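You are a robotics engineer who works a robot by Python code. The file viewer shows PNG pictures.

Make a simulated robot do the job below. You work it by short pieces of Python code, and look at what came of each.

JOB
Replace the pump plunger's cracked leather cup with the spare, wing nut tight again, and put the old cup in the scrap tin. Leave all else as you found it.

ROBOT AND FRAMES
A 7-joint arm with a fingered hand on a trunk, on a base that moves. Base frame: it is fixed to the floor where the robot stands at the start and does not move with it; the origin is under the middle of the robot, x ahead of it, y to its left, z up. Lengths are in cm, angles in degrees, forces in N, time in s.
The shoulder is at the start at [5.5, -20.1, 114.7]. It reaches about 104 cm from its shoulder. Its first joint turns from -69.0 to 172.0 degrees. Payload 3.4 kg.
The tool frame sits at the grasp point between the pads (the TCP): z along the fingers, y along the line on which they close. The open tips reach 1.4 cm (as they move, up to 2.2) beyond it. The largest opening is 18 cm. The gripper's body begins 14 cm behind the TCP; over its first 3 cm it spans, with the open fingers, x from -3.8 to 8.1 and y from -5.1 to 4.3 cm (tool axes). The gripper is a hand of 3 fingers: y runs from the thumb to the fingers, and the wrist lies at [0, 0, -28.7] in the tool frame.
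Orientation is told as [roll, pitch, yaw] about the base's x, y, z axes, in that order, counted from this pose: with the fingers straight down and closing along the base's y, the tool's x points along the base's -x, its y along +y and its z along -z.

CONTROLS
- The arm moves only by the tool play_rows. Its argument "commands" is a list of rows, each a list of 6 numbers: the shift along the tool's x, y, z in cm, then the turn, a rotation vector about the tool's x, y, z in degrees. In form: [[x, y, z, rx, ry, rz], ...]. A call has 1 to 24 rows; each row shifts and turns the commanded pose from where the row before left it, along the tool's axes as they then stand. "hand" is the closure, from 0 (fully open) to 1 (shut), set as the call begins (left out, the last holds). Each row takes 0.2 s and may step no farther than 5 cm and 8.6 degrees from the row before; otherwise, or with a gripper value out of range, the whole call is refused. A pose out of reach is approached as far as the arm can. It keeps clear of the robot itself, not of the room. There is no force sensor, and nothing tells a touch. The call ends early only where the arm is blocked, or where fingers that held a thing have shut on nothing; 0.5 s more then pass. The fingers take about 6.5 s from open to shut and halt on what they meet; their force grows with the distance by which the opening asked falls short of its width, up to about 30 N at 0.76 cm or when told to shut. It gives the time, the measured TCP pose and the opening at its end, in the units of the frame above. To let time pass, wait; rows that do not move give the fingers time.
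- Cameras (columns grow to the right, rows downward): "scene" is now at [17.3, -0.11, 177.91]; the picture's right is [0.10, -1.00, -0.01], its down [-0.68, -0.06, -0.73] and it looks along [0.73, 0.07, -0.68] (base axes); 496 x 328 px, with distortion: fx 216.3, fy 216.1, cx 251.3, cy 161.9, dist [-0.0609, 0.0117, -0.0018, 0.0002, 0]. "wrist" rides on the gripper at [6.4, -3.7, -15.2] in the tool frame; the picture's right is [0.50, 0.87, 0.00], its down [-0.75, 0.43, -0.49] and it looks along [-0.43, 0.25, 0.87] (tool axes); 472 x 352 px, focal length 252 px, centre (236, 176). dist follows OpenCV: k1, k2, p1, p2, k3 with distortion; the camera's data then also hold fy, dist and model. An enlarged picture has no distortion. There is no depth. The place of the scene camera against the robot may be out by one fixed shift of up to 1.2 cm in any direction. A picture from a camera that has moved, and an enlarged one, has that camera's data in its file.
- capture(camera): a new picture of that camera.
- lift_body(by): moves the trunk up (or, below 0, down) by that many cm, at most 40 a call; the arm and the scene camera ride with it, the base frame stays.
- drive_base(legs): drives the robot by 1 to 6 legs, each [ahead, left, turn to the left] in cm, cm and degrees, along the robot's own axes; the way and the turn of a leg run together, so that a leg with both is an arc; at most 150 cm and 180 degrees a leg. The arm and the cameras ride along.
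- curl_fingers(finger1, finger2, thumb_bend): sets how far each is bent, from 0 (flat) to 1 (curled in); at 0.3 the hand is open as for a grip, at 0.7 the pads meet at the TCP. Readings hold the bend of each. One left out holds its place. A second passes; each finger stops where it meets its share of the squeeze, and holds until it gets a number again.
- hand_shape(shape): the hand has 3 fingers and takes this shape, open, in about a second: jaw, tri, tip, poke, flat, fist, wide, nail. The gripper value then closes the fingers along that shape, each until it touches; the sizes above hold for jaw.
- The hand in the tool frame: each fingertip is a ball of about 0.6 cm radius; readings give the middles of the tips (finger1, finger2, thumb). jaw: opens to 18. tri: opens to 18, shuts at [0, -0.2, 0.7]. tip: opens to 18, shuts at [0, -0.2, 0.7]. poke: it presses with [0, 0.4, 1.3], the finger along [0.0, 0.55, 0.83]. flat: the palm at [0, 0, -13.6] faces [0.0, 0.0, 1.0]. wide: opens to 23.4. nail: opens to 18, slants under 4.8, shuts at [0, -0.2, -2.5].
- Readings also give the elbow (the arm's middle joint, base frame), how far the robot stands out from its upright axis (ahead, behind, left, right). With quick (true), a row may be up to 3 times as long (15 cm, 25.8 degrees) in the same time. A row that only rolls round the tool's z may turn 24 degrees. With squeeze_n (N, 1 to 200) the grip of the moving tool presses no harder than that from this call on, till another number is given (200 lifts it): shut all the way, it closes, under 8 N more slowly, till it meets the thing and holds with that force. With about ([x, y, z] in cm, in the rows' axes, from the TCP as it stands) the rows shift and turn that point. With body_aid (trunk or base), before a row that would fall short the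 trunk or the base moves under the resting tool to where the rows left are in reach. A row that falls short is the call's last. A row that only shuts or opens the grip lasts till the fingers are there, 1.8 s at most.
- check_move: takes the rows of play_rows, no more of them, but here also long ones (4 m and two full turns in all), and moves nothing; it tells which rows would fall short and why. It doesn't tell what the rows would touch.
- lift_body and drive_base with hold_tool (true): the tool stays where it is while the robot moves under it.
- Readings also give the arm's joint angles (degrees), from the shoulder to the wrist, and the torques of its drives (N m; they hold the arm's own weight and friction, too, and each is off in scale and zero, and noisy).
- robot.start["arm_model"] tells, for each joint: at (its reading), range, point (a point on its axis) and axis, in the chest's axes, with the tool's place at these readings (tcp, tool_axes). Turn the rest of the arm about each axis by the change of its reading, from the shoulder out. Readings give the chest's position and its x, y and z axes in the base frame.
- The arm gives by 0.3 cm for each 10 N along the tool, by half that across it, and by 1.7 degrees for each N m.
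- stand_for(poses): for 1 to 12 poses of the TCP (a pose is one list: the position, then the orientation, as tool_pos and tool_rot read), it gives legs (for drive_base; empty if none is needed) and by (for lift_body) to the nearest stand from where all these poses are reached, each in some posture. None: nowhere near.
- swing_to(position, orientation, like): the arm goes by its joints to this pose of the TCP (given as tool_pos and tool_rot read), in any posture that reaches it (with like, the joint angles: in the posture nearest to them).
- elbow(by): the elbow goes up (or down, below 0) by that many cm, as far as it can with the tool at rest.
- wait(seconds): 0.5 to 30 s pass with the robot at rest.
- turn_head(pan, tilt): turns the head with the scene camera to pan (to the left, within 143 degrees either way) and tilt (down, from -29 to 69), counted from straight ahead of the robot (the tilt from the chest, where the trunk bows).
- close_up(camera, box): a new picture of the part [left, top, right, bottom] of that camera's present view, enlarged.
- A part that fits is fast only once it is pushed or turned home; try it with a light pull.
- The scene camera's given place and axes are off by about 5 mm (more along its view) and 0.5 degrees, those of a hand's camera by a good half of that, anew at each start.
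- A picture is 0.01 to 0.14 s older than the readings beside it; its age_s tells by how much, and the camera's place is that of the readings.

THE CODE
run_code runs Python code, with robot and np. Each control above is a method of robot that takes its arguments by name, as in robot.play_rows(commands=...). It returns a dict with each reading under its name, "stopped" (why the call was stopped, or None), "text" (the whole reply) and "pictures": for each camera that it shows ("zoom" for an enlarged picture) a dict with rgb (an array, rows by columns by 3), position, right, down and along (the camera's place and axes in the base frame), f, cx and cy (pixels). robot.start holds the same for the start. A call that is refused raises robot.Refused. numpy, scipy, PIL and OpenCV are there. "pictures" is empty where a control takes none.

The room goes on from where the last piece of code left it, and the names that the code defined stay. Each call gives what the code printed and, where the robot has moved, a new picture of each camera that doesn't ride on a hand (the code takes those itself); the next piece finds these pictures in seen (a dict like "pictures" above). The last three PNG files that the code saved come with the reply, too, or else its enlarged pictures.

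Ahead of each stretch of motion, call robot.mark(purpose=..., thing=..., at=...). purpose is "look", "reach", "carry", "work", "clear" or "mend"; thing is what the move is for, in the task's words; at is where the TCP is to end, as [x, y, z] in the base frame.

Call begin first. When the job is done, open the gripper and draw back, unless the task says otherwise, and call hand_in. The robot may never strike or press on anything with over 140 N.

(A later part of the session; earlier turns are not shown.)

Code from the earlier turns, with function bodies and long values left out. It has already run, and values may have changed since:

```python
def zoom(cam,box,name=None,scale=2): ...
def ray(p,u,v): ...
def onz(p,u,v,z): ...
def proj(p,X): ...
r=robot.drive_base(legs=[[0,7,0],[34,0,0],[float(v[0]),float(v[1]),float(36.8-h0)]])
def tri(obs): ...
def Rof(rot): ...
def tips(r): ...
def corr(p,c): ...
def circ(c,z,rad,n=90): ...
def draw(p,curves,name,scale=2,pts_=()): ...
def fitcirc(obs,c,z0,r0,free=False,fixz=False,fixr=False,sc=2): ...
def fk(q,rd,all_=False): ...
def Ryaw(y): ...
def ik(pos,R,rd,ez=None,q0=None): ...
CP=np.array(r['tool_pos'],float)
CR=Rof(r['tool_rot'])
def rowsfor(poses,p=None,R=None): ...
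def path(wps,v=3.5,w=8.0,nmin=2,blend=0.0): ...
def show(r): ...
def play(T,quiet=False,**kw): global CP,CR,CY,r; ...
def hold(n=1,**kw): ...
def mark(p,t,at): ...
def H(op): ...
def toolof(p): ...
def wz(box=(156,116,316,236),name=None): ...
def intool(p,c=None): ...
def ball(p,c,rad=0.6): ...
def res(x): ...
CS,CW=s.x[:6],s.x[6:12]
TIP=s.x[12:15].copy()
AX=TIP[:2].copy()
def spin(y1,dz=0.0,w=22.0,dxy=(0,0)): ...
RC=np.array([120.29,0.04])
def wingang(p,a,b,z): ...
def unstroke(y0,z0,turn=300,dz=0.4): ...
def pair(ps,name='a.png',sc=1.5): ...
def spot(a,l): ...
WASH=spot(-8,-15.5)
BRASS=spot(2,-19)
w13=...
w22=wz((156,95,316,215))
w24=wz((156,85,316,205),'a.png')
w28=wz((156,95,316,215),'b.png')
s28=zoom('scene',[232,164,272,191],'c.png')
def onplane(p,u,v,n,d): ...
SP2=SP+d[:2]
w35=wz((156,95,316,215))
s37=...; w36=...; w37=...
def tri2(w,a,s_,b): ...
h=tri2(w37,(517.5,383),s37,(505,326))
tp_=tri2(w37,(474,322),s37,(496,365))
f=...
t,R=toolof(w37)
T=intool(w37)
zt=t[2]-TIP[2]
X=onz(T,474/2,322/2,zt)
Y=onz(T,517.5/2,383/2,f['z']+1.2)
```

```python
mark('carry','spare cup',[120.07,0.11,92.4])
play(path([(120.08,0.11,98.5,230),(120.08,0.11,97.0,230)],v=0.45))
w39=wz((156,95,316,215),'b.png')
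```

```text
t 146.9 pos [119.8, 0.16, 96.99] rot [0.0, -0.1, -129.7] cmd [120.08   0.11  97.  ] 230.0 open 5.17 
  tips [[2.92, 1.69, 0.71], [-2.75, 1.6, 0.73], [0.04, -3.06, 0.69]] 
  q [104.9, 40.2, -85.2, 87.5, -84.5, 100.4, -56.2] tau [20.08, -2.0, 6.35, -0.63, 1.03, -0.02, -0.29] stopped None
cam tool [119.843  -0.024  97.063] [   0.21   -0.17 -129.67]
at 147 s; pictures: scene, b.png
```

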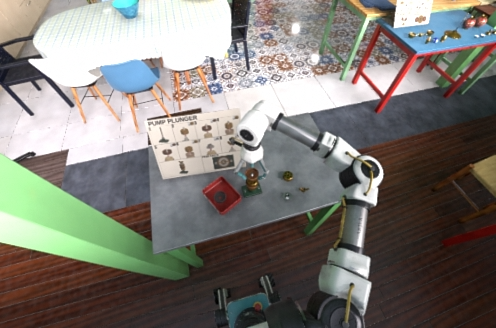

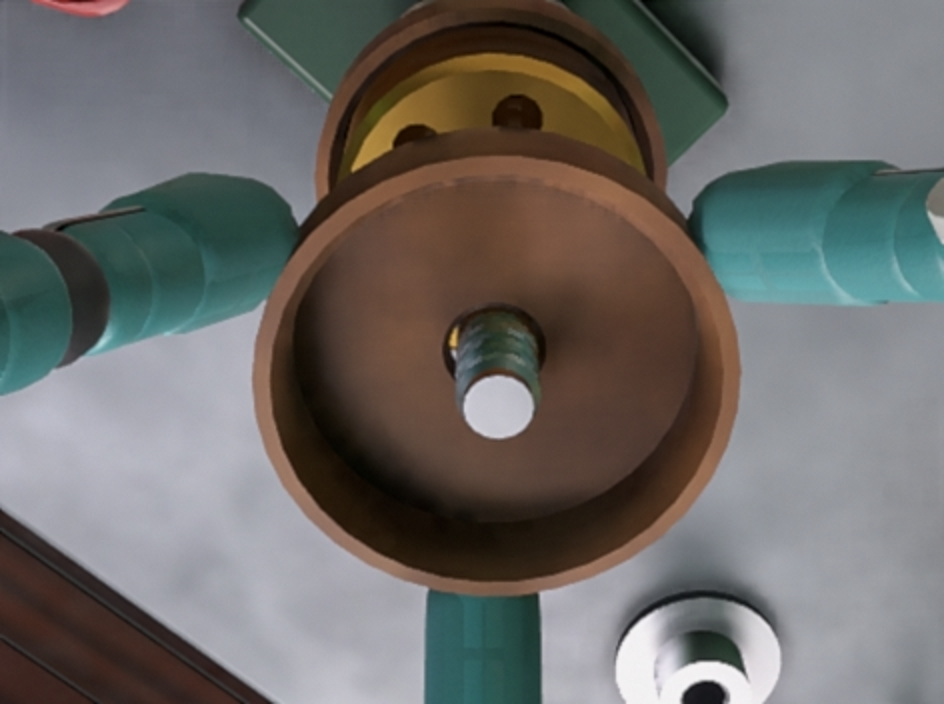

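```python
mark('carry','spare cup',[120.1,0.11,92.3])
play(path([(120.13,0.11,92.13,230)],v=1.0))
w40=wz((156,95,316,215))
mark('clear','spare cup',[120.1,0.11,100])
hold(1,hand=H(7.0))
w41=wz((156,95,316,215));pair([w40,w41],'a.png')
mark('reach','brass spacer',[*BRASS,82.8])
play(path([(120.13,0.11,101.5,230),(*(RC*.3+BRASS*.7),101.2,230),(*BRASS,91,230),(*BRASS,84.2,230)],v=3.0,blend=3))
w42=wz((156,95,316,215),'b.png')
s42=zoom('scene',[232,164,272,191],'c.png')
```

```text
t 148.7 pos [119.92, 0.17, 92.32] rot [0.0, 0.0, -129.7] cmd [120.13   0.11  92.13] 230.0 open 5.23 
  tips [[2.92, 1.69, 0.71], [-2.75, 1.6, 0.73], [0.04, -3.06, 0.69]] 
  q [101.0, 40.9, -86.3, 89.0, -87.3, 96.6, -55.9] tau [18.8, -1.66, 5.58, -0.24, 0.56, -0.31, -0.28] stopped None
cam tool [119.971   0.139  92.394] [   0.16   -0.04 -129.63]
t 149.8 pos [119.89, 0.01, 92.14] rot [0.0, -0.1, -129.7] cmd [120.13   0.11  92.13] 230.0 open 6.97 
  tips [[3.62, 1.93, 0.73], [-3.61, 2.14, 0.75], [-0.01, -4.07, 0.71]] 
  q [100.9, 40.9, -86.4, 89.0, -87.3, 96.5, -55.9] tau [20.49, -1.56, 6.44, -0.23, 1.05, 0.0, -0.29] stopped None
cam tool [119.942   0.1    92.155] [   0.2    -0.1  -129.67]
t 153.6 pos [132.95, -14.03, 84.21] rot [0.0, -0.1, -129.7] cmd [133.27 -13.98  84.2 ] 230.0 open 6.98 
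  tips [[3.62, 1.93, 0.73], [-3.61, 2.14, 0.75], [-0.01, -4.07, 0.71]] 
  q [94.9, 57.7, -89.0, 81.9, -91.4, 89.3, -80.1] tau [18.58, -1.46, 6.6, -0.15, 1.1, 0.01, -0.33] stopped None
cam tool [132.958 -13.979  84.302] [   0.07   -0.16 -129.65]
at 154 s; pictures: scene, a.png, b.png, c.png
```

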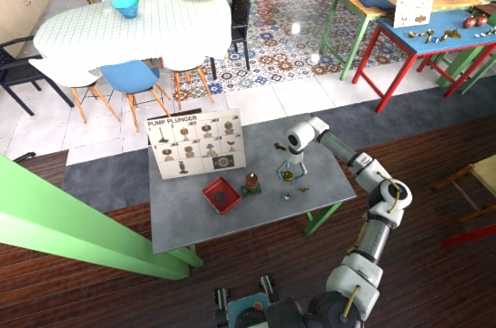

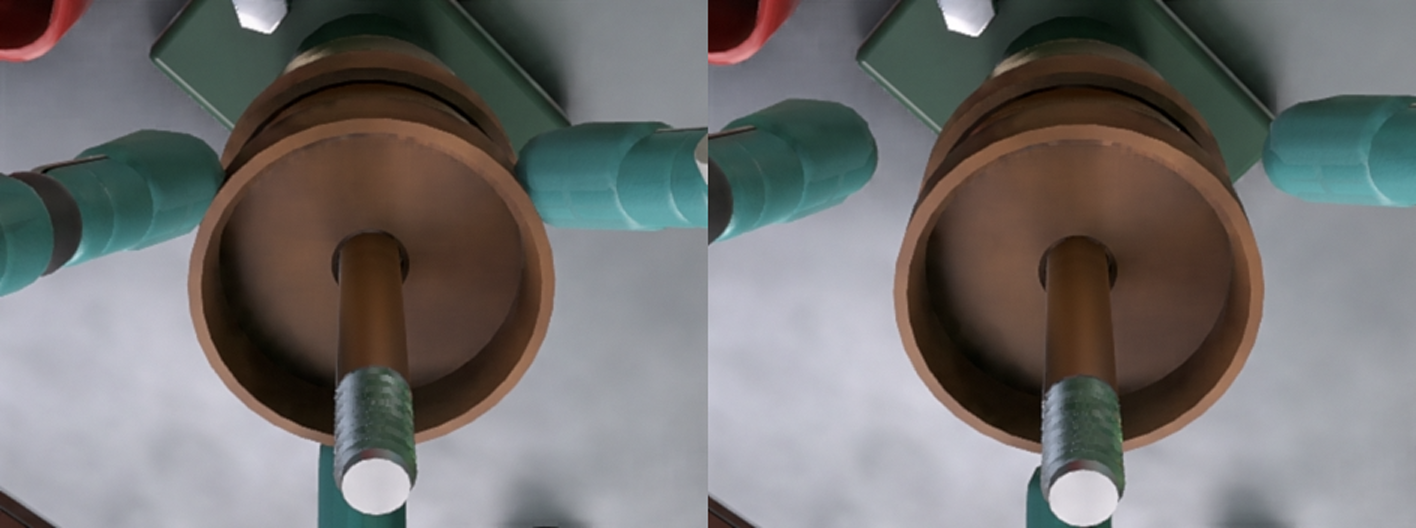

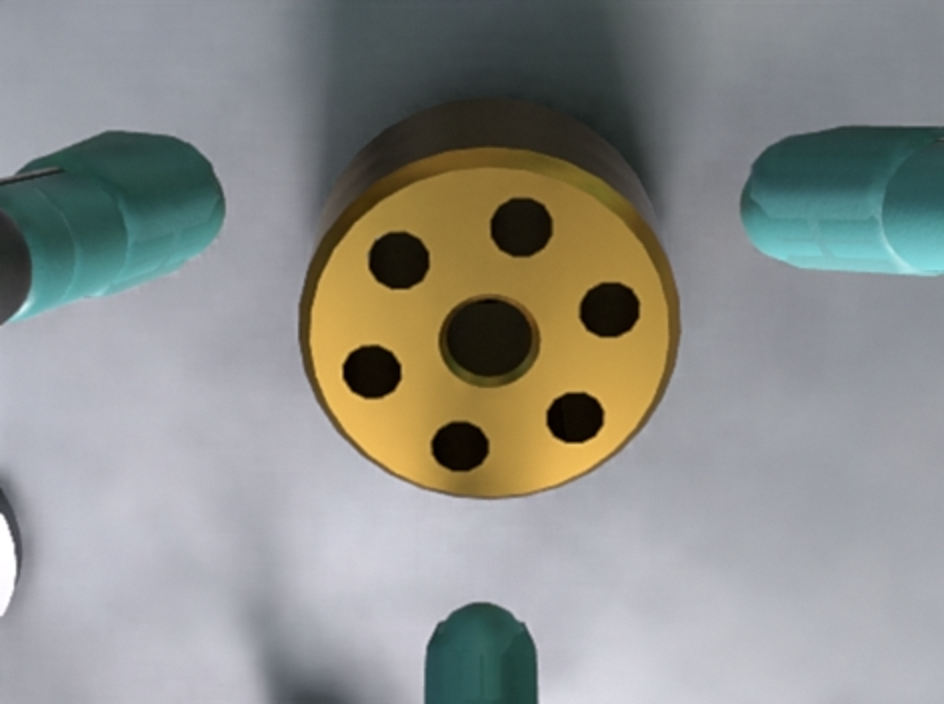

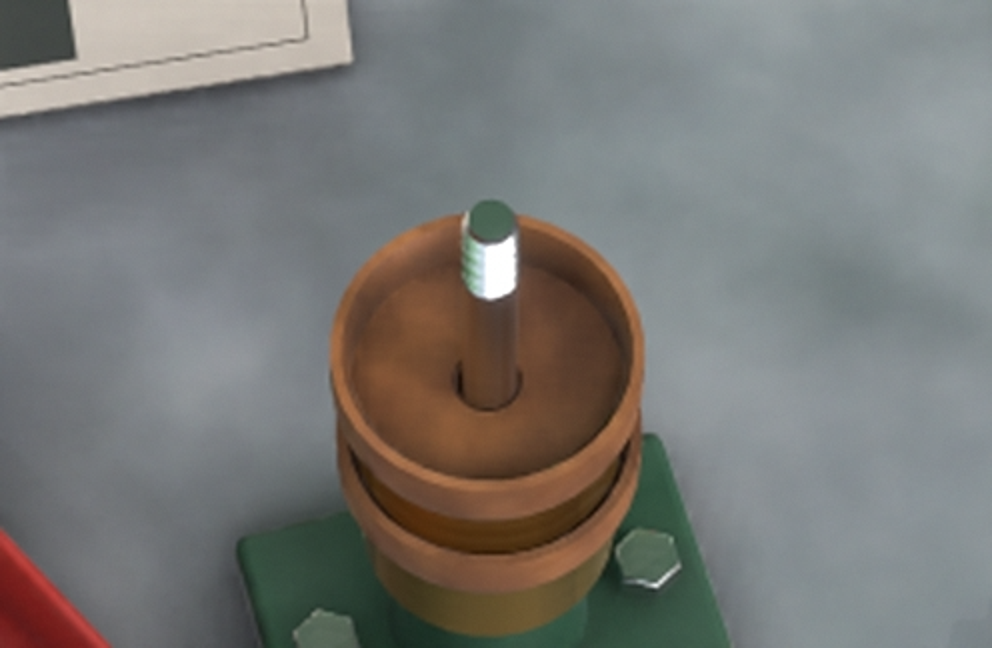

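```python
T=intool(w24);f0=fitcirc([(T,[(486,275),(294,448),(678,448),(486,619)])],np.zeros(2),0.3,2.212,free=True,fixr=True);print('earlier grip',f0)
T=intool(w42);f=fitcirc([(T,[(490,167),(310,330),(669,330),(490,496)])],np.zeros(2),1.7,2.212,free=True,fixr=True);print(f)
d=CR@np.r_[f['c']-f0['c'],0];B2=BRASS+np.clip(d[:2],-.15,.15);zg=float(np.clip(CP[2]-(f['z']-f0['z']),82.6,82.8));print(d,CP[2]-(f['z']-f0['z']))
mark('reach','brass spacer',[*B2,82.8])
play(path([(*B2,zg,230)],v=0.9),hand=H(6.0),quiet=True)
hold(1,hand=1.0,squeeze_n=13)
w43=wz((156,85,316,205));pair([w24,w43],'a.png')
```

```text
earlier grip {'z': 0.11, 'r': 2.212, 'c': array([-0.127,  0.122]), 'err': 0.1}
{'z': 1.52, 'r': 2.212, 'c': array([-0.012,  0.119]), 'err': 0.0}
[0.07162244 0.09002347 0.        ] 82.79
t 155.9 pos [133.17, -13.78, 82.71] rot [0.0, -0.1, -129.7] cmd [133.34 -13.89  82.79] 230.0 open 4.23 
  tips [[2.23, 1.28, 0.67], [-2.56, 1.5, 0.68], [-0.04, -2.61, 0.7]] 
  q [93.6, 57.3, -89.3, 81.3, -91.9, 87.9, -80.3] tau [18.79, -0.98, 6.73, 0.23, 1.12, -0.02, -0.31] stopped None
cam tool [133.201 -13.812  82.737] [   0.15   -0.16 -129.68]
at 156 s; pictures: scene, a.png
```

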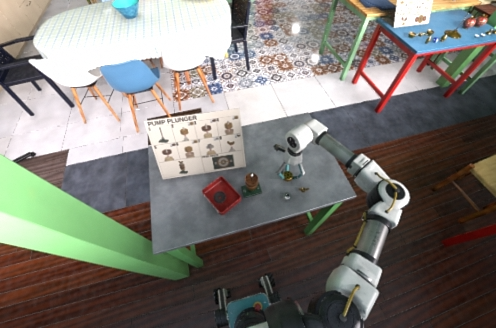

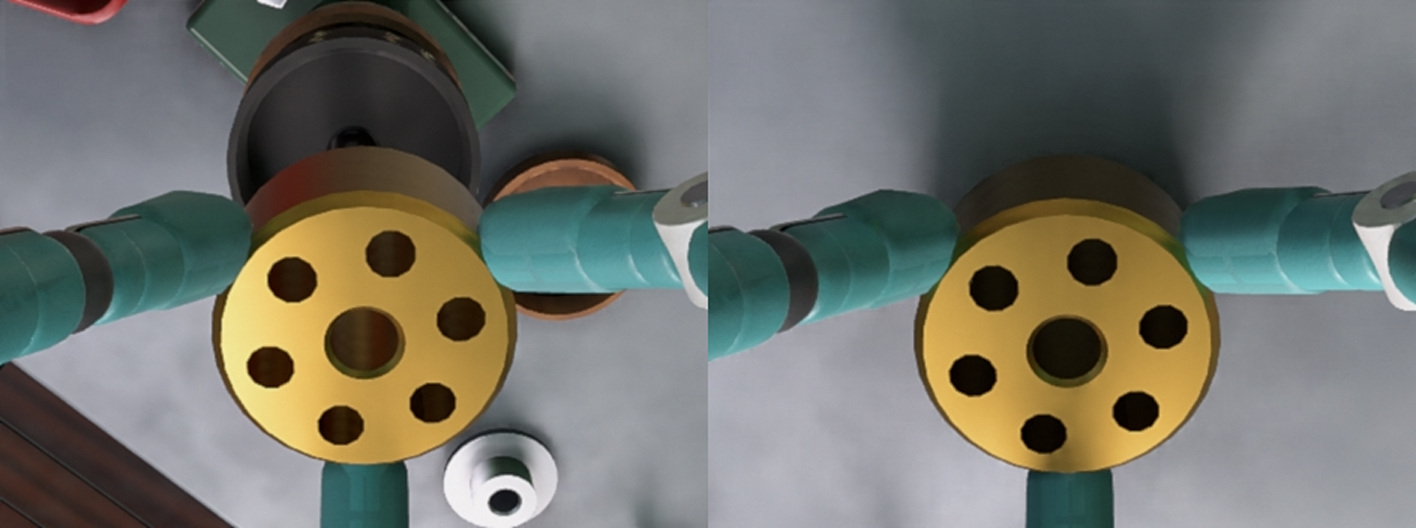

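```python
mark('carry','brass spacer',[*RC,93.8])
play(path([(*B2,92,230),(*(RC*.4+B2*.6),101.8,230),(RC[0],RC[1]+.08,101.5,230),(RC[0],RC[1]+.08,100.1,230)],v=2.3,blend=4))
w44=wz((156,80,316,200),'a.png')
s44=zoom('scene',[232,160,272,187],'b.png')
```

```text
t 159.9 pos [120.11, 0.26, 100.09] rot [0.0, -0.1, -129.7] cmd [120.29   0.12 100.1 ] 230.0 open 4.28 
  tips [[2.23, 1.28, 0.67], [-2.56, 1.5, 0.68], [-0.01, -2.62, 0.56]] 
  q [107.6, 39.3, -84.5, 85.5, -82.9, 103.0, -56.9] tau [21.34, -2.87, 7.07, -1.54, 1.25, -0.08, -0.34] stopped None
cam tool [120.156   0.078 100.187] [   0.19   -0.21 -129.57]
at 160 s; pictures: scene, a.png, b.png
```

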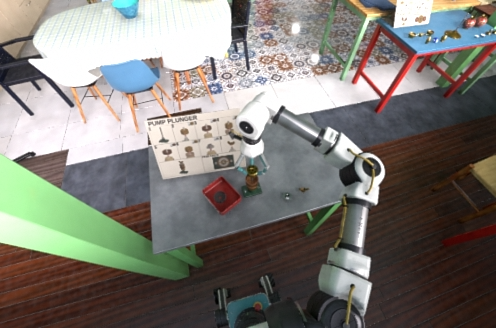

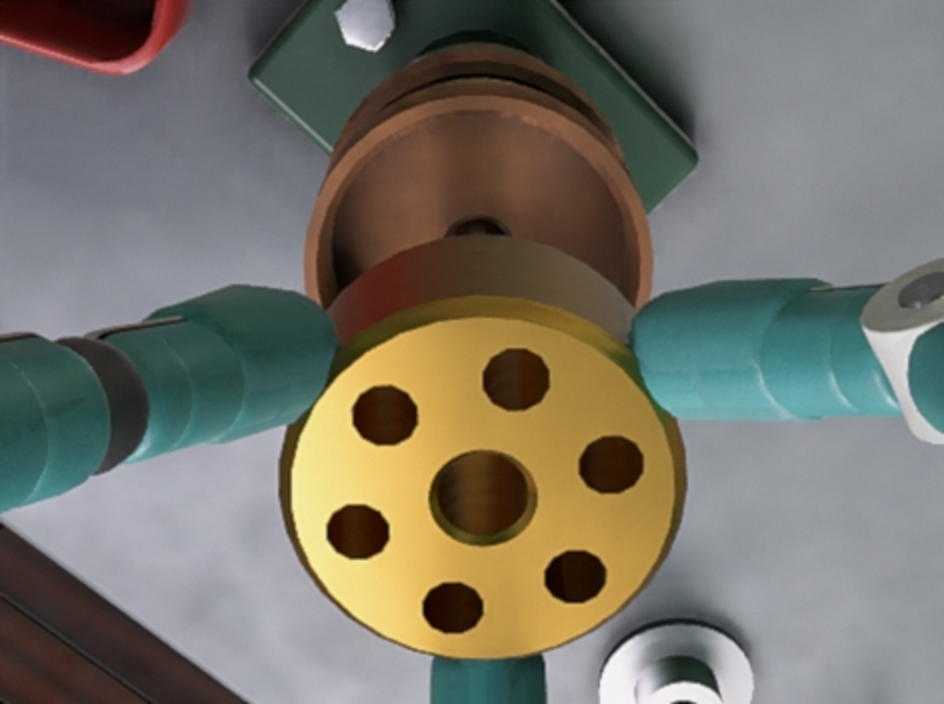

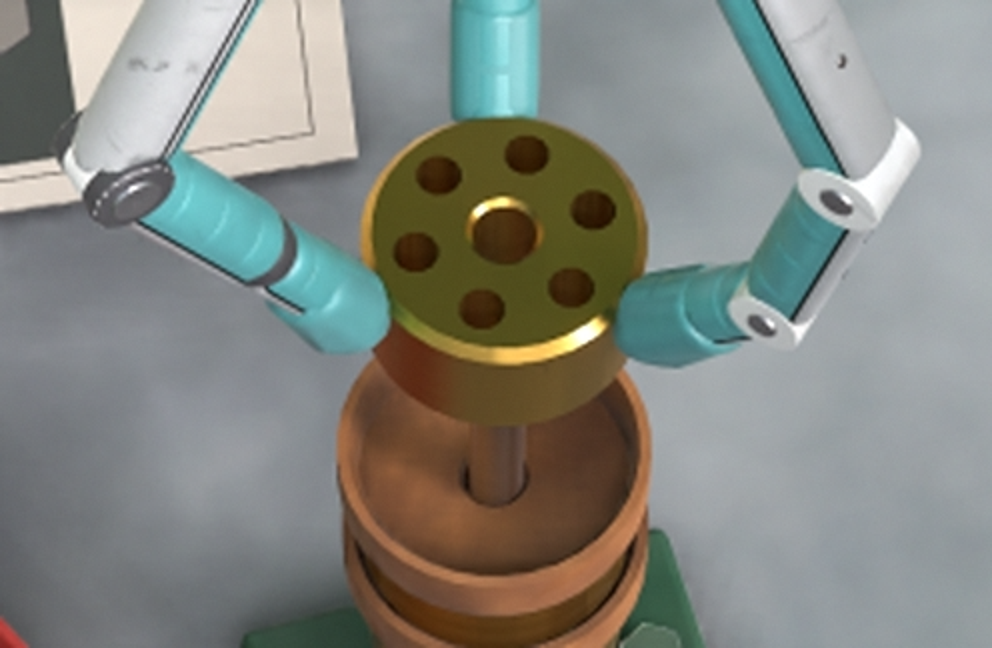

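```python
def lateral(views):
    A_=[];b_=[]
    for p,ref,obj in views:
        o,d=ray(p,ref[0]/2,ref[1]/2);a0=np.arctan2(d[1],d[0])
        o,d=ray(p,obj[0]/2,obj[1]/2);a1=np.arctan2(d[1],d[0])
        D=np.linalg.norm(o[:2]-np.array([120.05,0.05]));da=(a1-a0+np.pi)%(2*np.pi)-np.pi
        A_.append([-np.sin(a0),np.cos(a0)]);b_.append(D*da)
    print('lateral',np.round(A_,2).tolist(),np.round(b_,3));return np.linalg.solve(A_,b_)
Wc,Sc=corr(w44,CW),corr(s44,CS)
print(lateral([(Wc,(480.5,260),(483,497)),(Sc,(497.5,440),(505,231))]))
print('check on the bare rod',lateral([(corr(w28,CW),(477,300),(477,543)),(corr(s28,CS),(496,385),(496,217))]))
print(tri2(w44,(483,497),s44,(505,231)))
fc=fitcirc([(Wc,[(478,94),(304,262),(653,262),(350,146),(606,146)]),(Sc,[(337,462),(652,462),(495,588),(385,553),(605,553)])],AX,92.3,2.8,free=True,fixr=True);print('cup',fc)
ft_=fitcirc([(Wc,[(483,317),(291,490),(675,490),(483,660)]),(Sc,[(373,233),(636,233),(505,345)])],AX,100,2.212,free=True,fixr=True);print('top',ft_)
fb=fitcirc([(Wc,[(483,235),(400,252),(565,252),(345,290),(620,290)]),(Sc,[(503,426),(420,401),(590,399)])],AX,97.7,2.41,free=True,fixr=True);print('bottom',fb)
draw(Wc,[circ(f_['c'],f_['z'],f_['r']) for f_ in (fc,ft_,fb)],'a.png');draw(Sc,[circ(f_['c'],f_['z'],f_['r']) for f_ in (fc,ft_,fb)],'b.png')
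```

```text
lateral [[0.99, -0.15], [-0.35, 0.94]] [-0.024 -0.104]
[-0.04306794 -0.12770241]
lateral [[0.99, -0.15], [-0.35, 0.94]] [-0.022  0.016]
check on the bare rod [-0.02086965  0.00917296]
(array([120.12,  -0.05, 100.36]), [0.03, 0.03])
cup {'z': 92.48, 'r': 2.8, 'c': array([120.075,   0.011]), 'err': 4.5}
top {'z': 100.4, 'r': 2.212, 'c': array([120.124,  -0.068]), 'err': 2.2}
bottom {'z': 98.03, 'r': 2.41, 'c': array([120.104,  -0.143]), 'err': 2.2}
at 160 s; pictures: a.png, b.png
```

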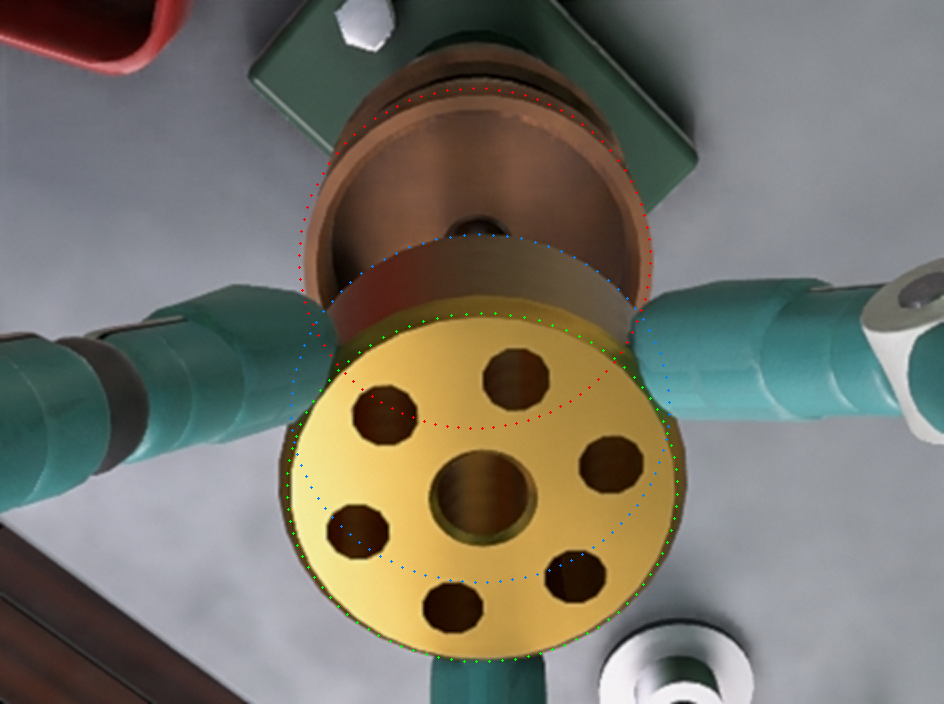

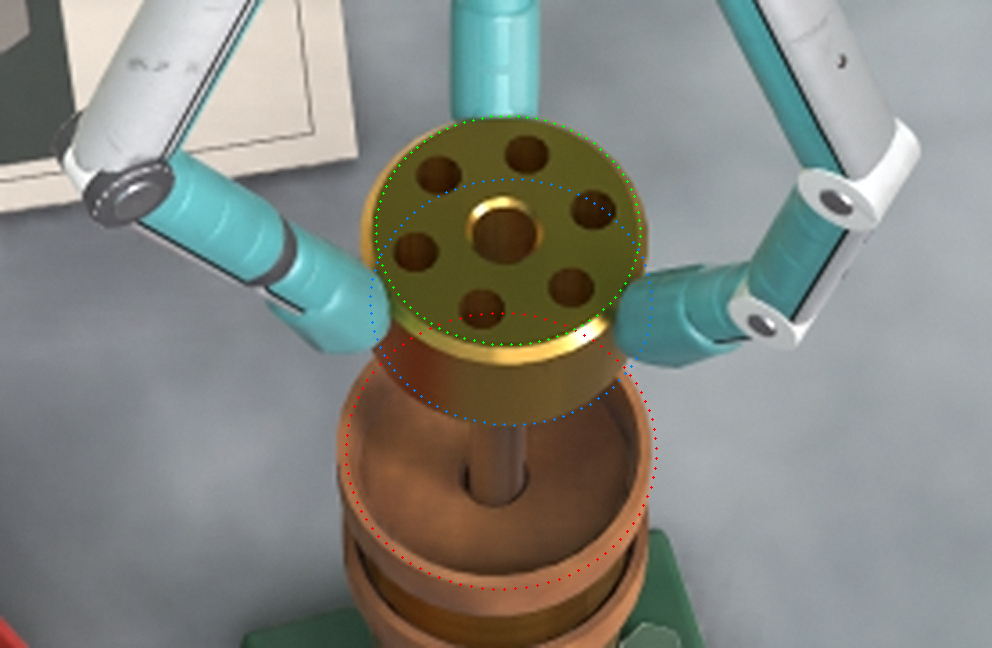

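```python
X=np.array([CP[0]+.02,CP[1]+.12])
mark('carry','brass spacer',[*X,93.8])
play([(*X,100.0,230),(*X,99.8,230),(*X,99.55,230),(*X,99.3,230),(*X,99.15,230)])
w45=wz((156,80,316,200));pair([w44,w45],'a.png')
s45=zoom('scene',[232,160,272,187],'b.png')
```

```text
t 161.4 pos [120.06, 0.33, 99.27] rot [0.0, -0.1, -129.7] cmd [120.31   0.24  99.15] 230.0 open 4.28 
  tips [[2.23, 1.28, 0.67], [-2.56, 1.5, 0.68], [-0.01, -2.62, 0.56]] 
  q [106.9, 39.4, -84.7, 85.7, -83.3, 102.3, -56.9] tau [21.53, -2.51, 7.17, -1.39, 1.22, -0.02, -0.31] stopped None
cam tool [120.116   0.213  99.356] [   0.12   -0.25 -129.64]
at 161 s; pictures: scene, a.png, b.png
```

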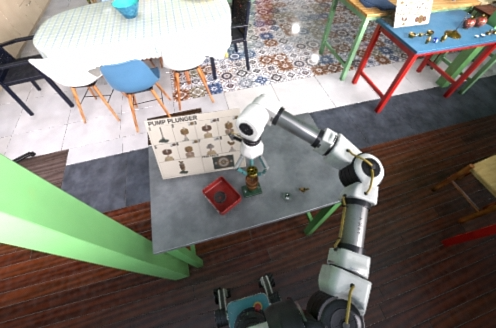

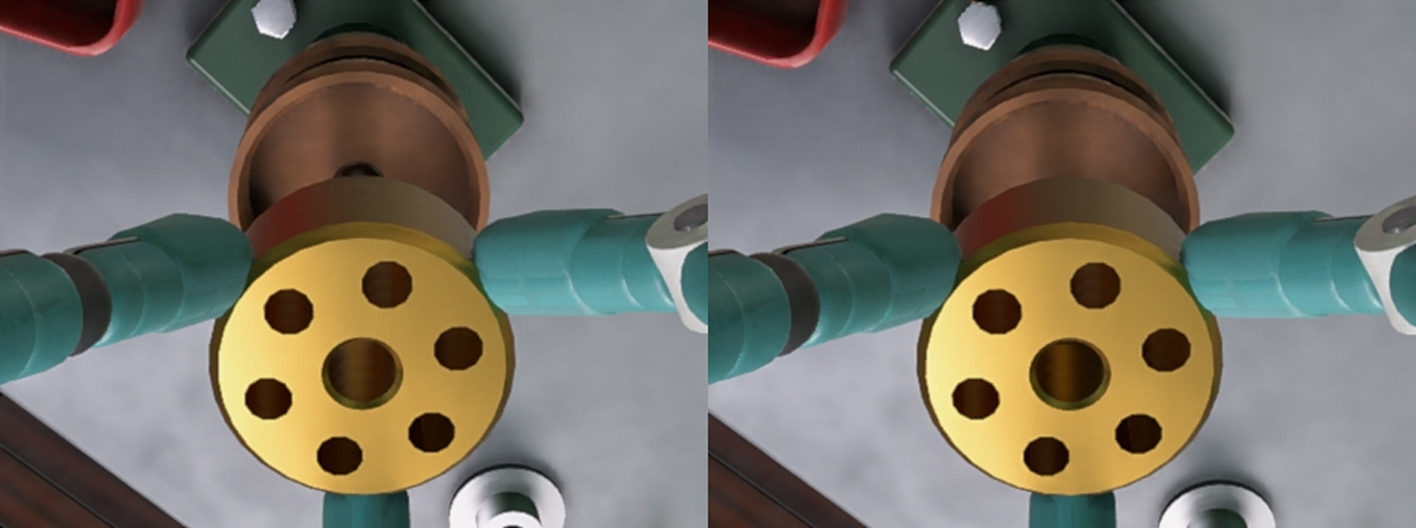

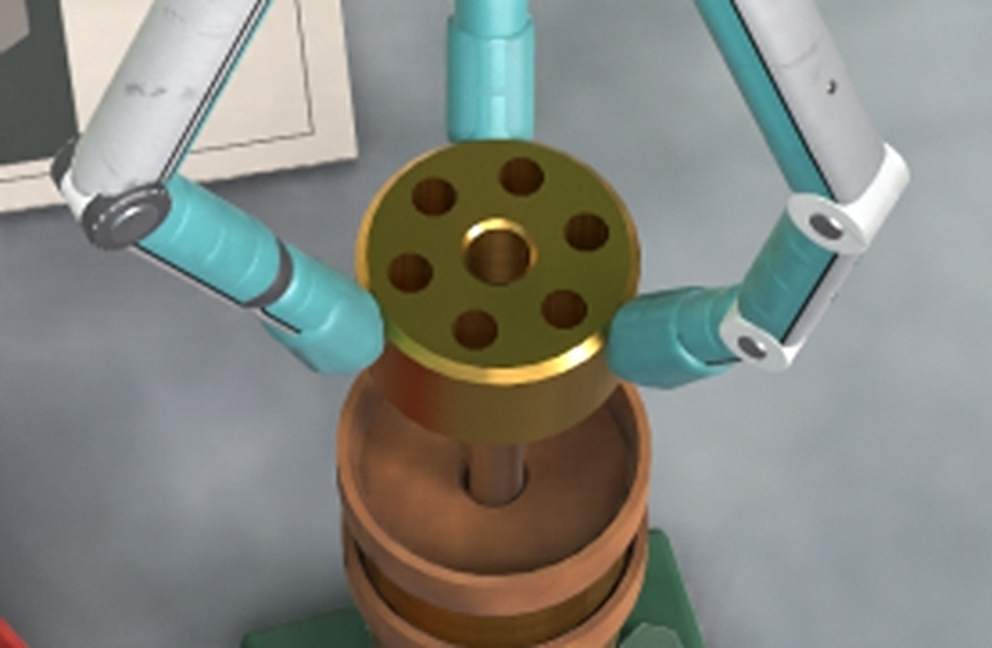

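```python
X=np.array([120.28,0.21])
mark('carry','brass spacer',[*X,93.8])
play(path([(*X,95.2,230)],v=0.7))
w46=wz((156,95,316,215),'a.png')
s46=zoom('scene',[232,164,272,191],'b.png')
```

```text
t 163.4 pos [119.92, 0.36, 95.08] rot [0.0, -0.1, -129.7] cmd [120.28   0.21  95.2 ] 230.0 open 4.28 
  tips [[2.23, 1.28, 0.67], [-2.56, 1.5, 0.68], [-0.03, -2.68, 0.71]] 
  q [103.5, 40.4, -85.7, 87.8, -85.5, 99.0, -56.3] tau [21.4, -1.83, 7.22, -1.16, 1.19, -0.07, -0.34] stopped None
cam tool [119.997   0.159  95.311] [   0.14   -0.1  -129.62]
at 163 s; pictures: scene, a.png, b.png
```

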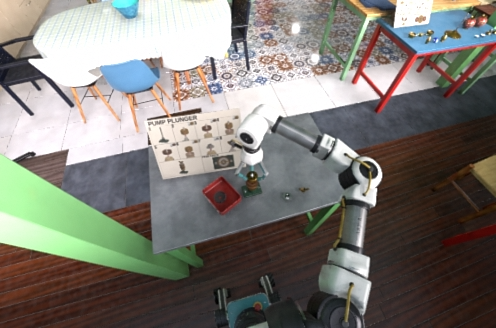

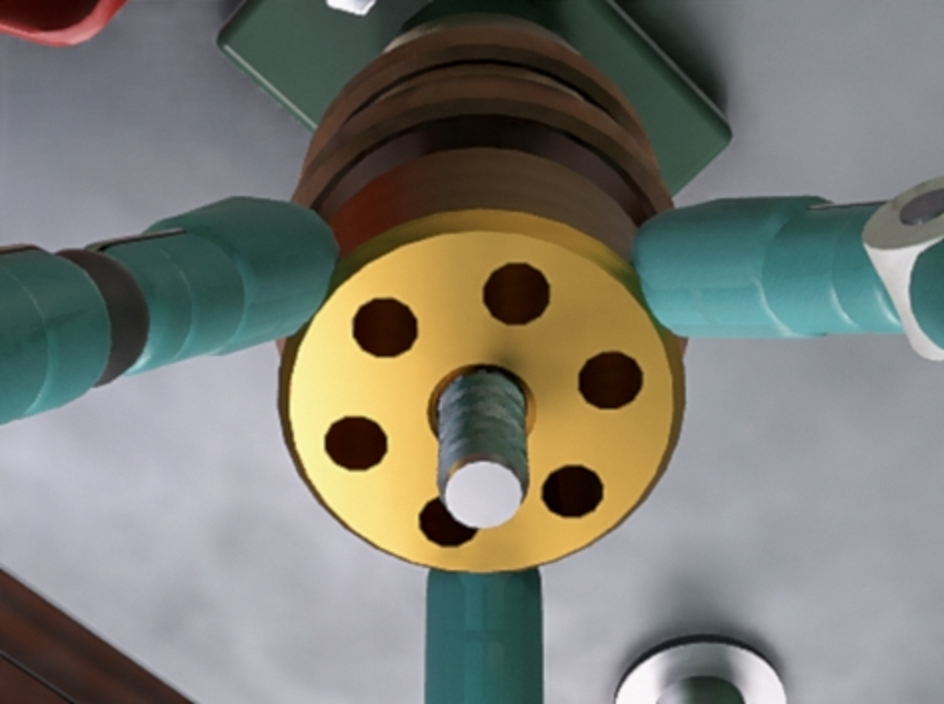

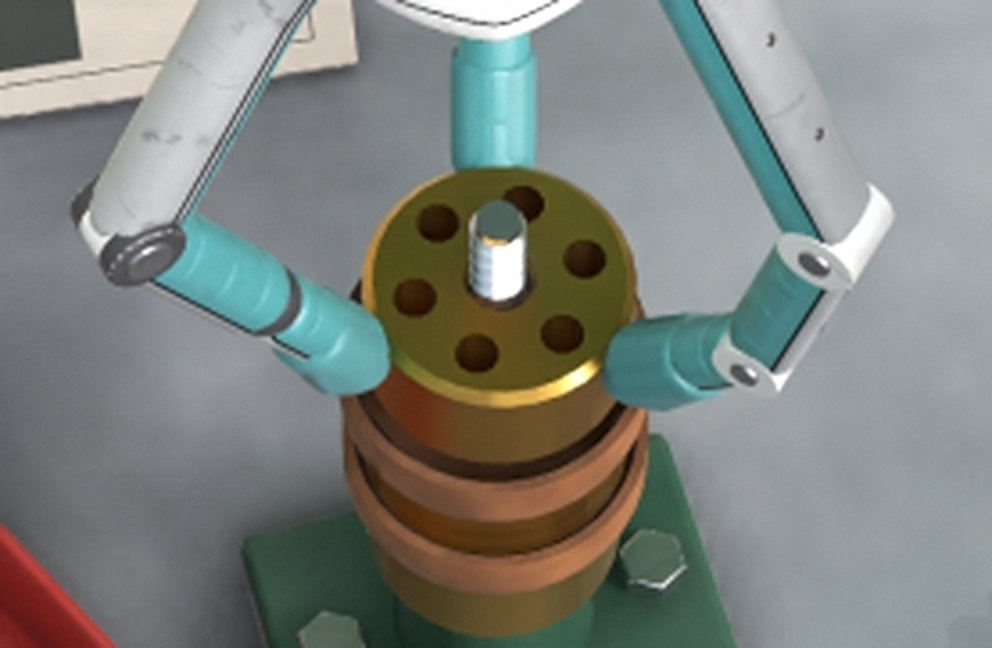

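```python
X=np.array([120.3,0.24])
mark('carry','brass spacer',[*X,93.8])
play(path([(*X,93.62,230)],v=0.4))
w47=wz((156,95,316,215));pair([w22,w47],'a.png')
s47=zoom('scene',[232,164,272,191],'b.png')
```

```text
t 164.7 pos [120.05, 0.34, 93.76] rot [0.0, -0.1, -129.7] cmd [120.3    0.24  93.62] 230.0 open 4.29 
  tips [[2.23, 1.28, 0.67], [-2.56, 1.5, 0.68], [-0.03, -2.68, 0.71]] 
  q [102.3, 40.6, -86.0, 88.2, -86.4, 97.8, -56.3] tau [20.65, -2.33, 6.69, -1.11, 0.85, -0.04, -0.31] stopped None
cam tool [120.155   0.086  93.843] [   0.25   -0.14 -129.77]
at 165 s; pictures: scene, a.png, b.png
```

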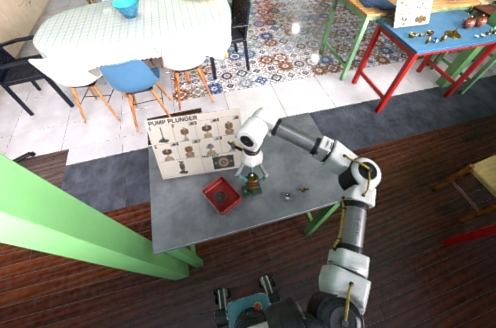

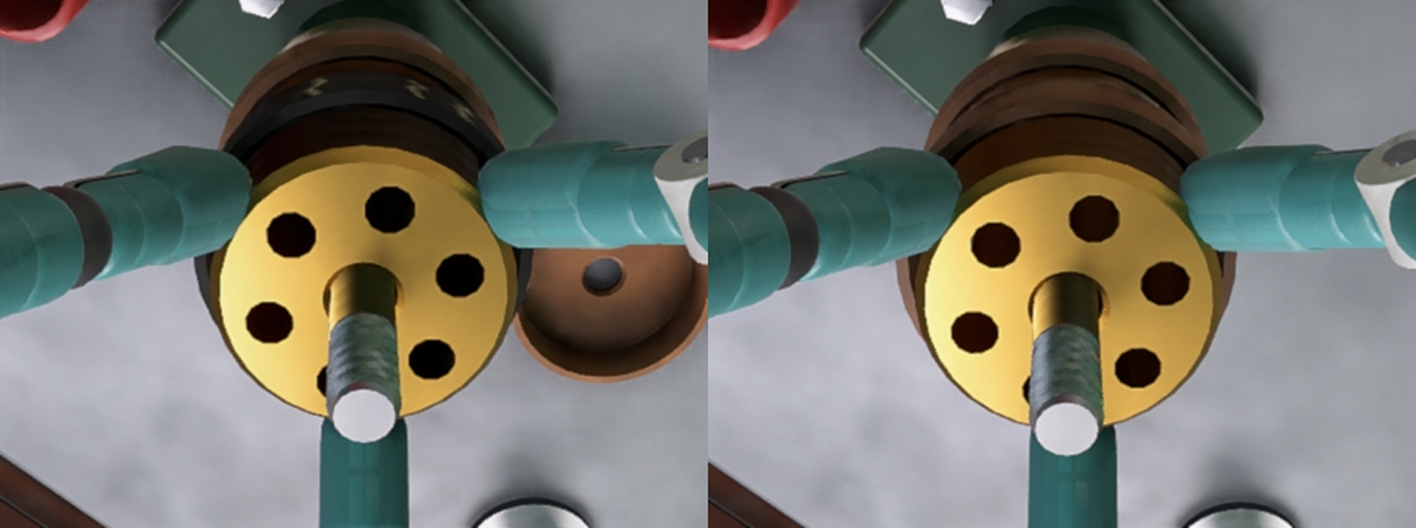

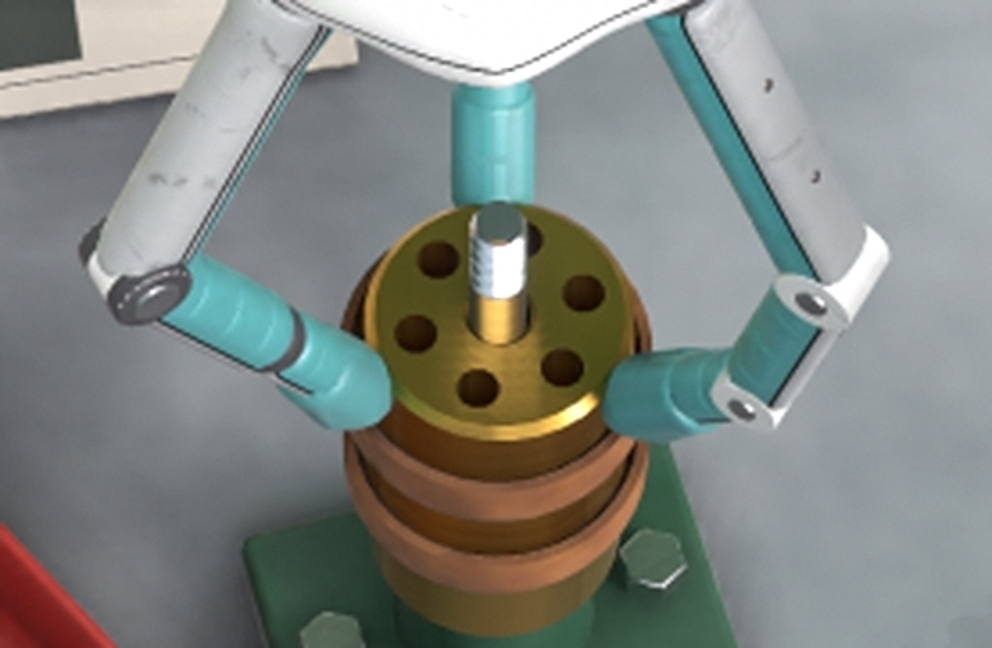

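```python
mark('clear','brass spacer',[*X,100])
hold(1,hand=H(6.0),quiet=True)
mark('reach','washer',[*WASH,82.0])
play(path([(*X,101.5,230),(*(RC*.3+WASH*.7),101.2,230),(*WASH,91,230),(*WASH,83.6,230)],v=3.0,blend=3))
w48=wz((176,100,296,190),'a.png')
s48=zoom('scene',[232,164,272,191],'b.png')
```

```text
t 169.5 pos [123.15, -17.3, 83.75] rot [0.0, -0.1, -129.7] cmd [123.17 -17.16  83.6 ] 230.0 open 5.96 
  tips [[3.2, 1.84, 0.83], [-3.12, 1.8, 0.74], [-0.07, -3.74, 0.62]] 
  q [94.4, 66.8, -89.6, 103.9, -91.8, 88.7, -67.2] tau [14.8, -0.99, 6.19, 0.25, 0.95, -0.09, -0.31] stopped None
cam tool [123.126 -17.395  83.81 ] [   0.12   -0.19 -129.63]
at 170 s; pictures: scene, a.png, b.png
```

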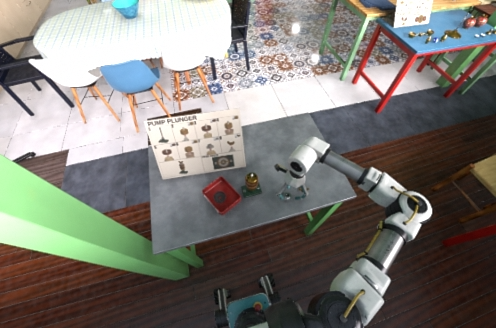

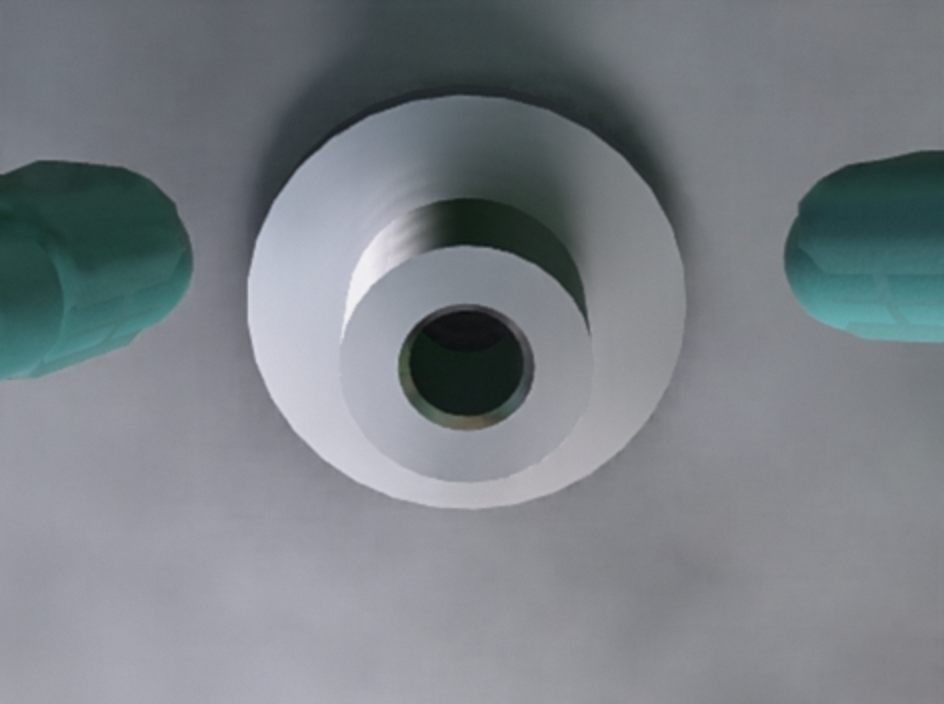

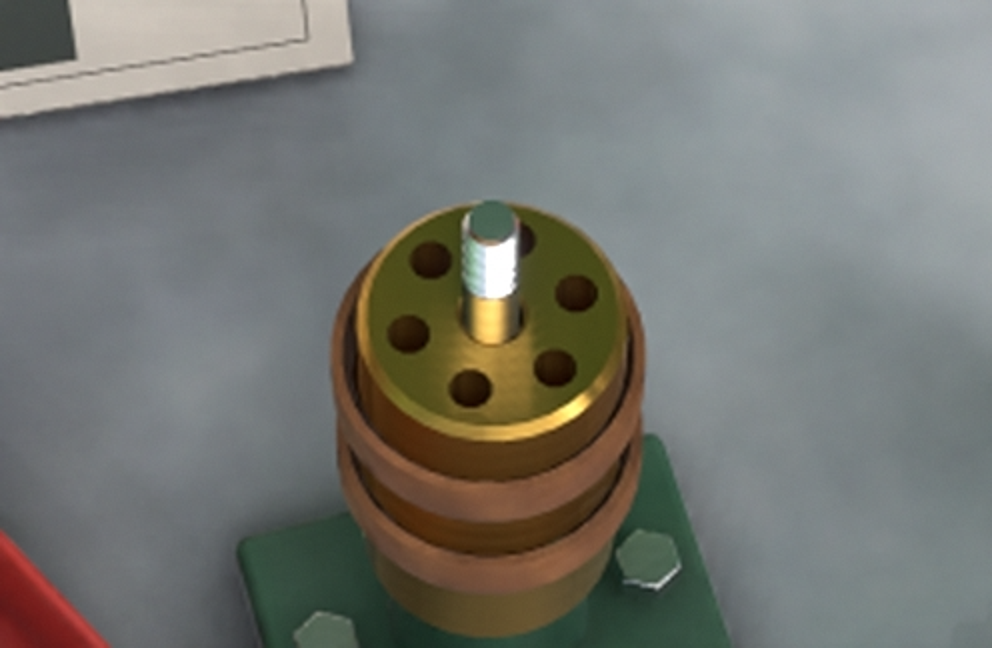

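```python
T=intool(w13);f0=fitcirc([(T,[(481,117),(248,372),(714,362),(320,495),(643,495)])],np.zeros(2),1.6,2.2,free=True,fixr=True);print('earlier grip',f0)
T=intool(w48);f=fitcirc([(T,[(467,95),(247,300),(686,300),(467,509)])],np.zeros(2),3.3,2.2,free=True,fixr=True);print(f)
d=CR@np.r_[f['c']-np.array([-.05,.04]),0];W2=WASH+d[:2];zg=float(np.clip(CP[2]-(f['z']-1.7),81.8,82.05));print(d,CP[2]-(f['z']-1.7))
mark('reach','washer',[*W2,82.0])
play(path([(*W2,zg,230)],v=0.7),hand=H(4.4),quiet=True)
hold(1,hand=1.0,squeeze_n=9)
w49=wz((176,110,296,200));pair([w13,w49],'a.png')
```

```text
earlier grip {'z': 1.53, 'r': 2.2, 'c': array([-0.172,  0.056]), 'err': 0.9}
{'z': 3.42, 'r': 2.2, 'c': array([ 0.086, -0.249]), 'err': 0.0}
[-0.13396773  0.28994766  0.        ] 81.88
t 172.5 pos [123.05, -16.82, 81.91] rot [0.0, -0.1, -129.7] cmd [123.04 -16.87  81.88] 230.0 open 2.14 
  tips [[1.29, 0.63, 0.76], [-1.5, 0.77, 0.77], [-0.05, -1.48, 0.59]] 
  q [92.7, 66.1, -90.1, 103.5, -92.9, 86.8, -66.8] tau [15.5, -0.83, 6.47, 0.35, 1.04, 0.01, -0.3] stopped None
cam tool [122.972 -17.037  81.935] [   0.11   -0.06 -129.59]
at 173 s; pictures: scene, a.png
```

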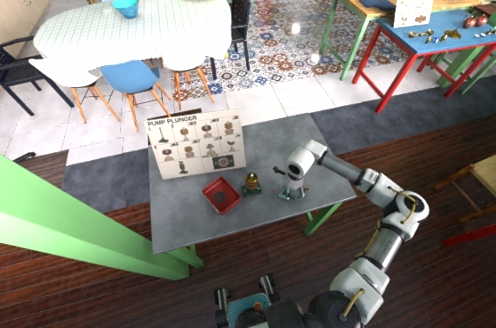

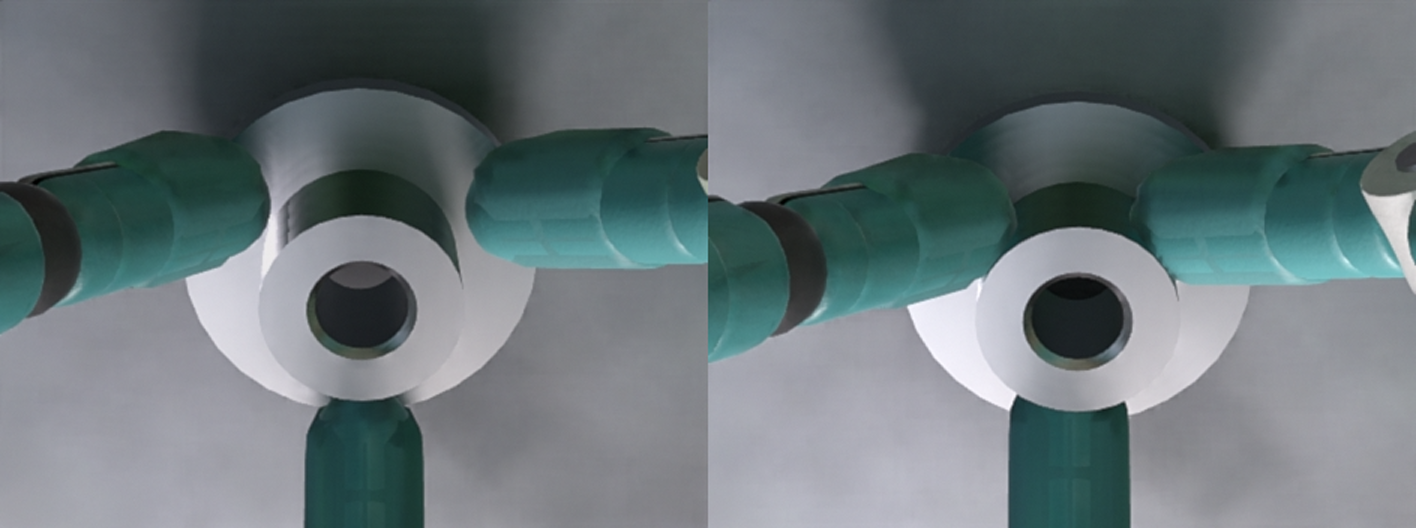

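```python
T=intool(w49);c=onz(T,(1077.5-708)/1.5,321/1.5,1.7-1.42);print(c)
REF=np.array([120.26,-0.0])
X=REF-(CR@np.r_[c[:2],0])[:2];print(X)
mark('carry','washer',[*X,95.6])
play(path([(*W2,92,230),(*(X*.4+W2*.6),101.2,230),(*X,100.9,230),(*X,99.5,230)],v=2.6,blend=4))
w50=wz((166,90,306,195),'a.png')
s50=zoom('scene',[232,160,272,187],'b.png')
```

```text
[-0.29856018  0.24469229  0.28      ]
[120.26446562   0.38599554]
t 175.8 pos [119.89, 0.53, 99.39] rot [0.0, 0.2, -129.7] cmd [120.26   0.39  99.5 ] 230.0 open 2.36 
  tips [[1.2, 0.69, 0.61], [-1.56, 0.76, 0.6], [-0.05, -1.48, 0.59]] 
  q [106.8, 39.2, -84.2, 85.8, -83.5, 102.3, -56.6] tau [20.51, -2.31, 6.82, -0.97, 0.97, -0.07, -0.27] stopped None
cam tool [119.923   0.485  99.499] [  -0.01    0.09 -129.67]
at 176 s; pictures: scene, a.png, b.png
```

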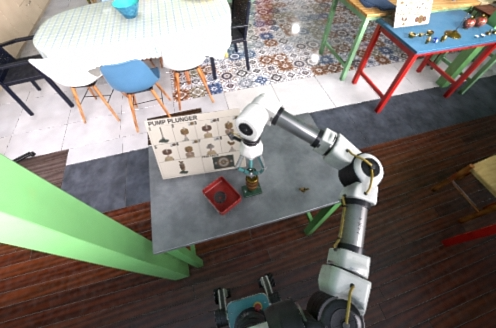

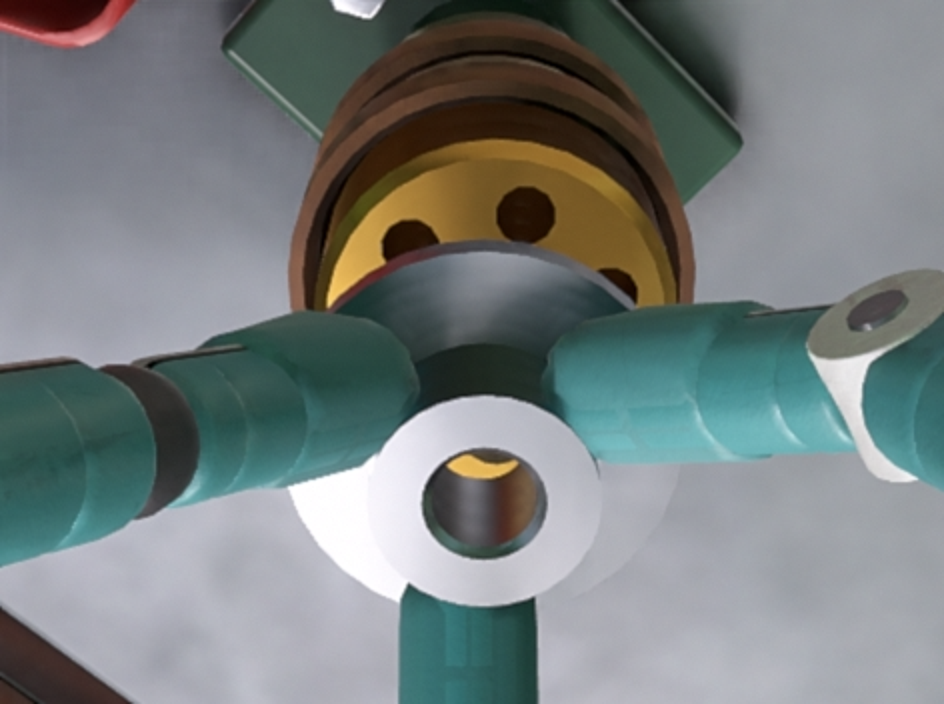

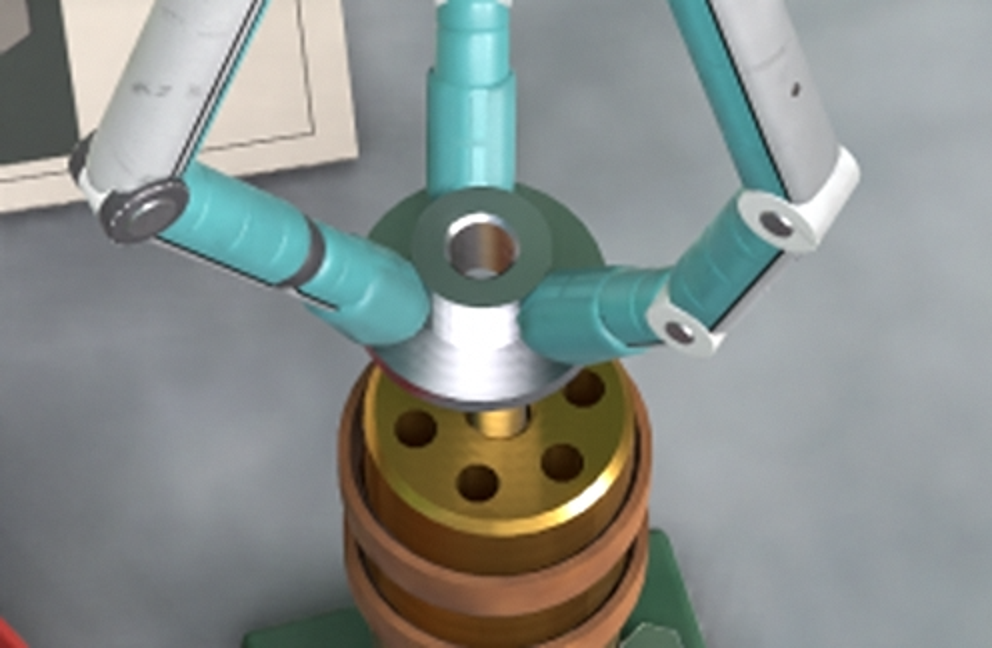

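```python
Wc,Sc=corr(w50,CW),corr(s50,CS)
e=lateral([(Wc,(494.3,290),(483,450)),(Sc,(498,420),(483.5,292))]);print(e)
X=CP[:2]-e
mark('carry','washer',[*X,95.6])
play([(*X,99.4,230),(*X,99.25,230)])
w51=wz((166,90,306,195),'a.png')
s51=zoom('scene',[232,160,272,187],'b.png')
```

```text
lateral [[0.99, -0.13], [-0.35, 0.94]] [-0.186  0.261]
[-0.15937937  0.21932783]
t 176.4 pos [120.08, 0.29, 99.27] rot [-0.1, 0.3, -129.7] cmd [120.42   0.17  99.25] 230.0 open 2.36 
  tips [[1.32, 0.62, 0.65], [-1.4, 0.7, 0.66], [-0.05, -1.48, 0.59]] 
  q [106.6, 39.7, -84.2, 86.1, -83.6, 102.2, -56.8] tau [20.28, -2.13, 6.49, -0.73, 0.98, -0.1, -0.33] stopped None
cam tool [120.137   0.129  99.422] [  -0.01    0.35 -129.73]
at 176 s; pictures: scene, a.png, b.png
```

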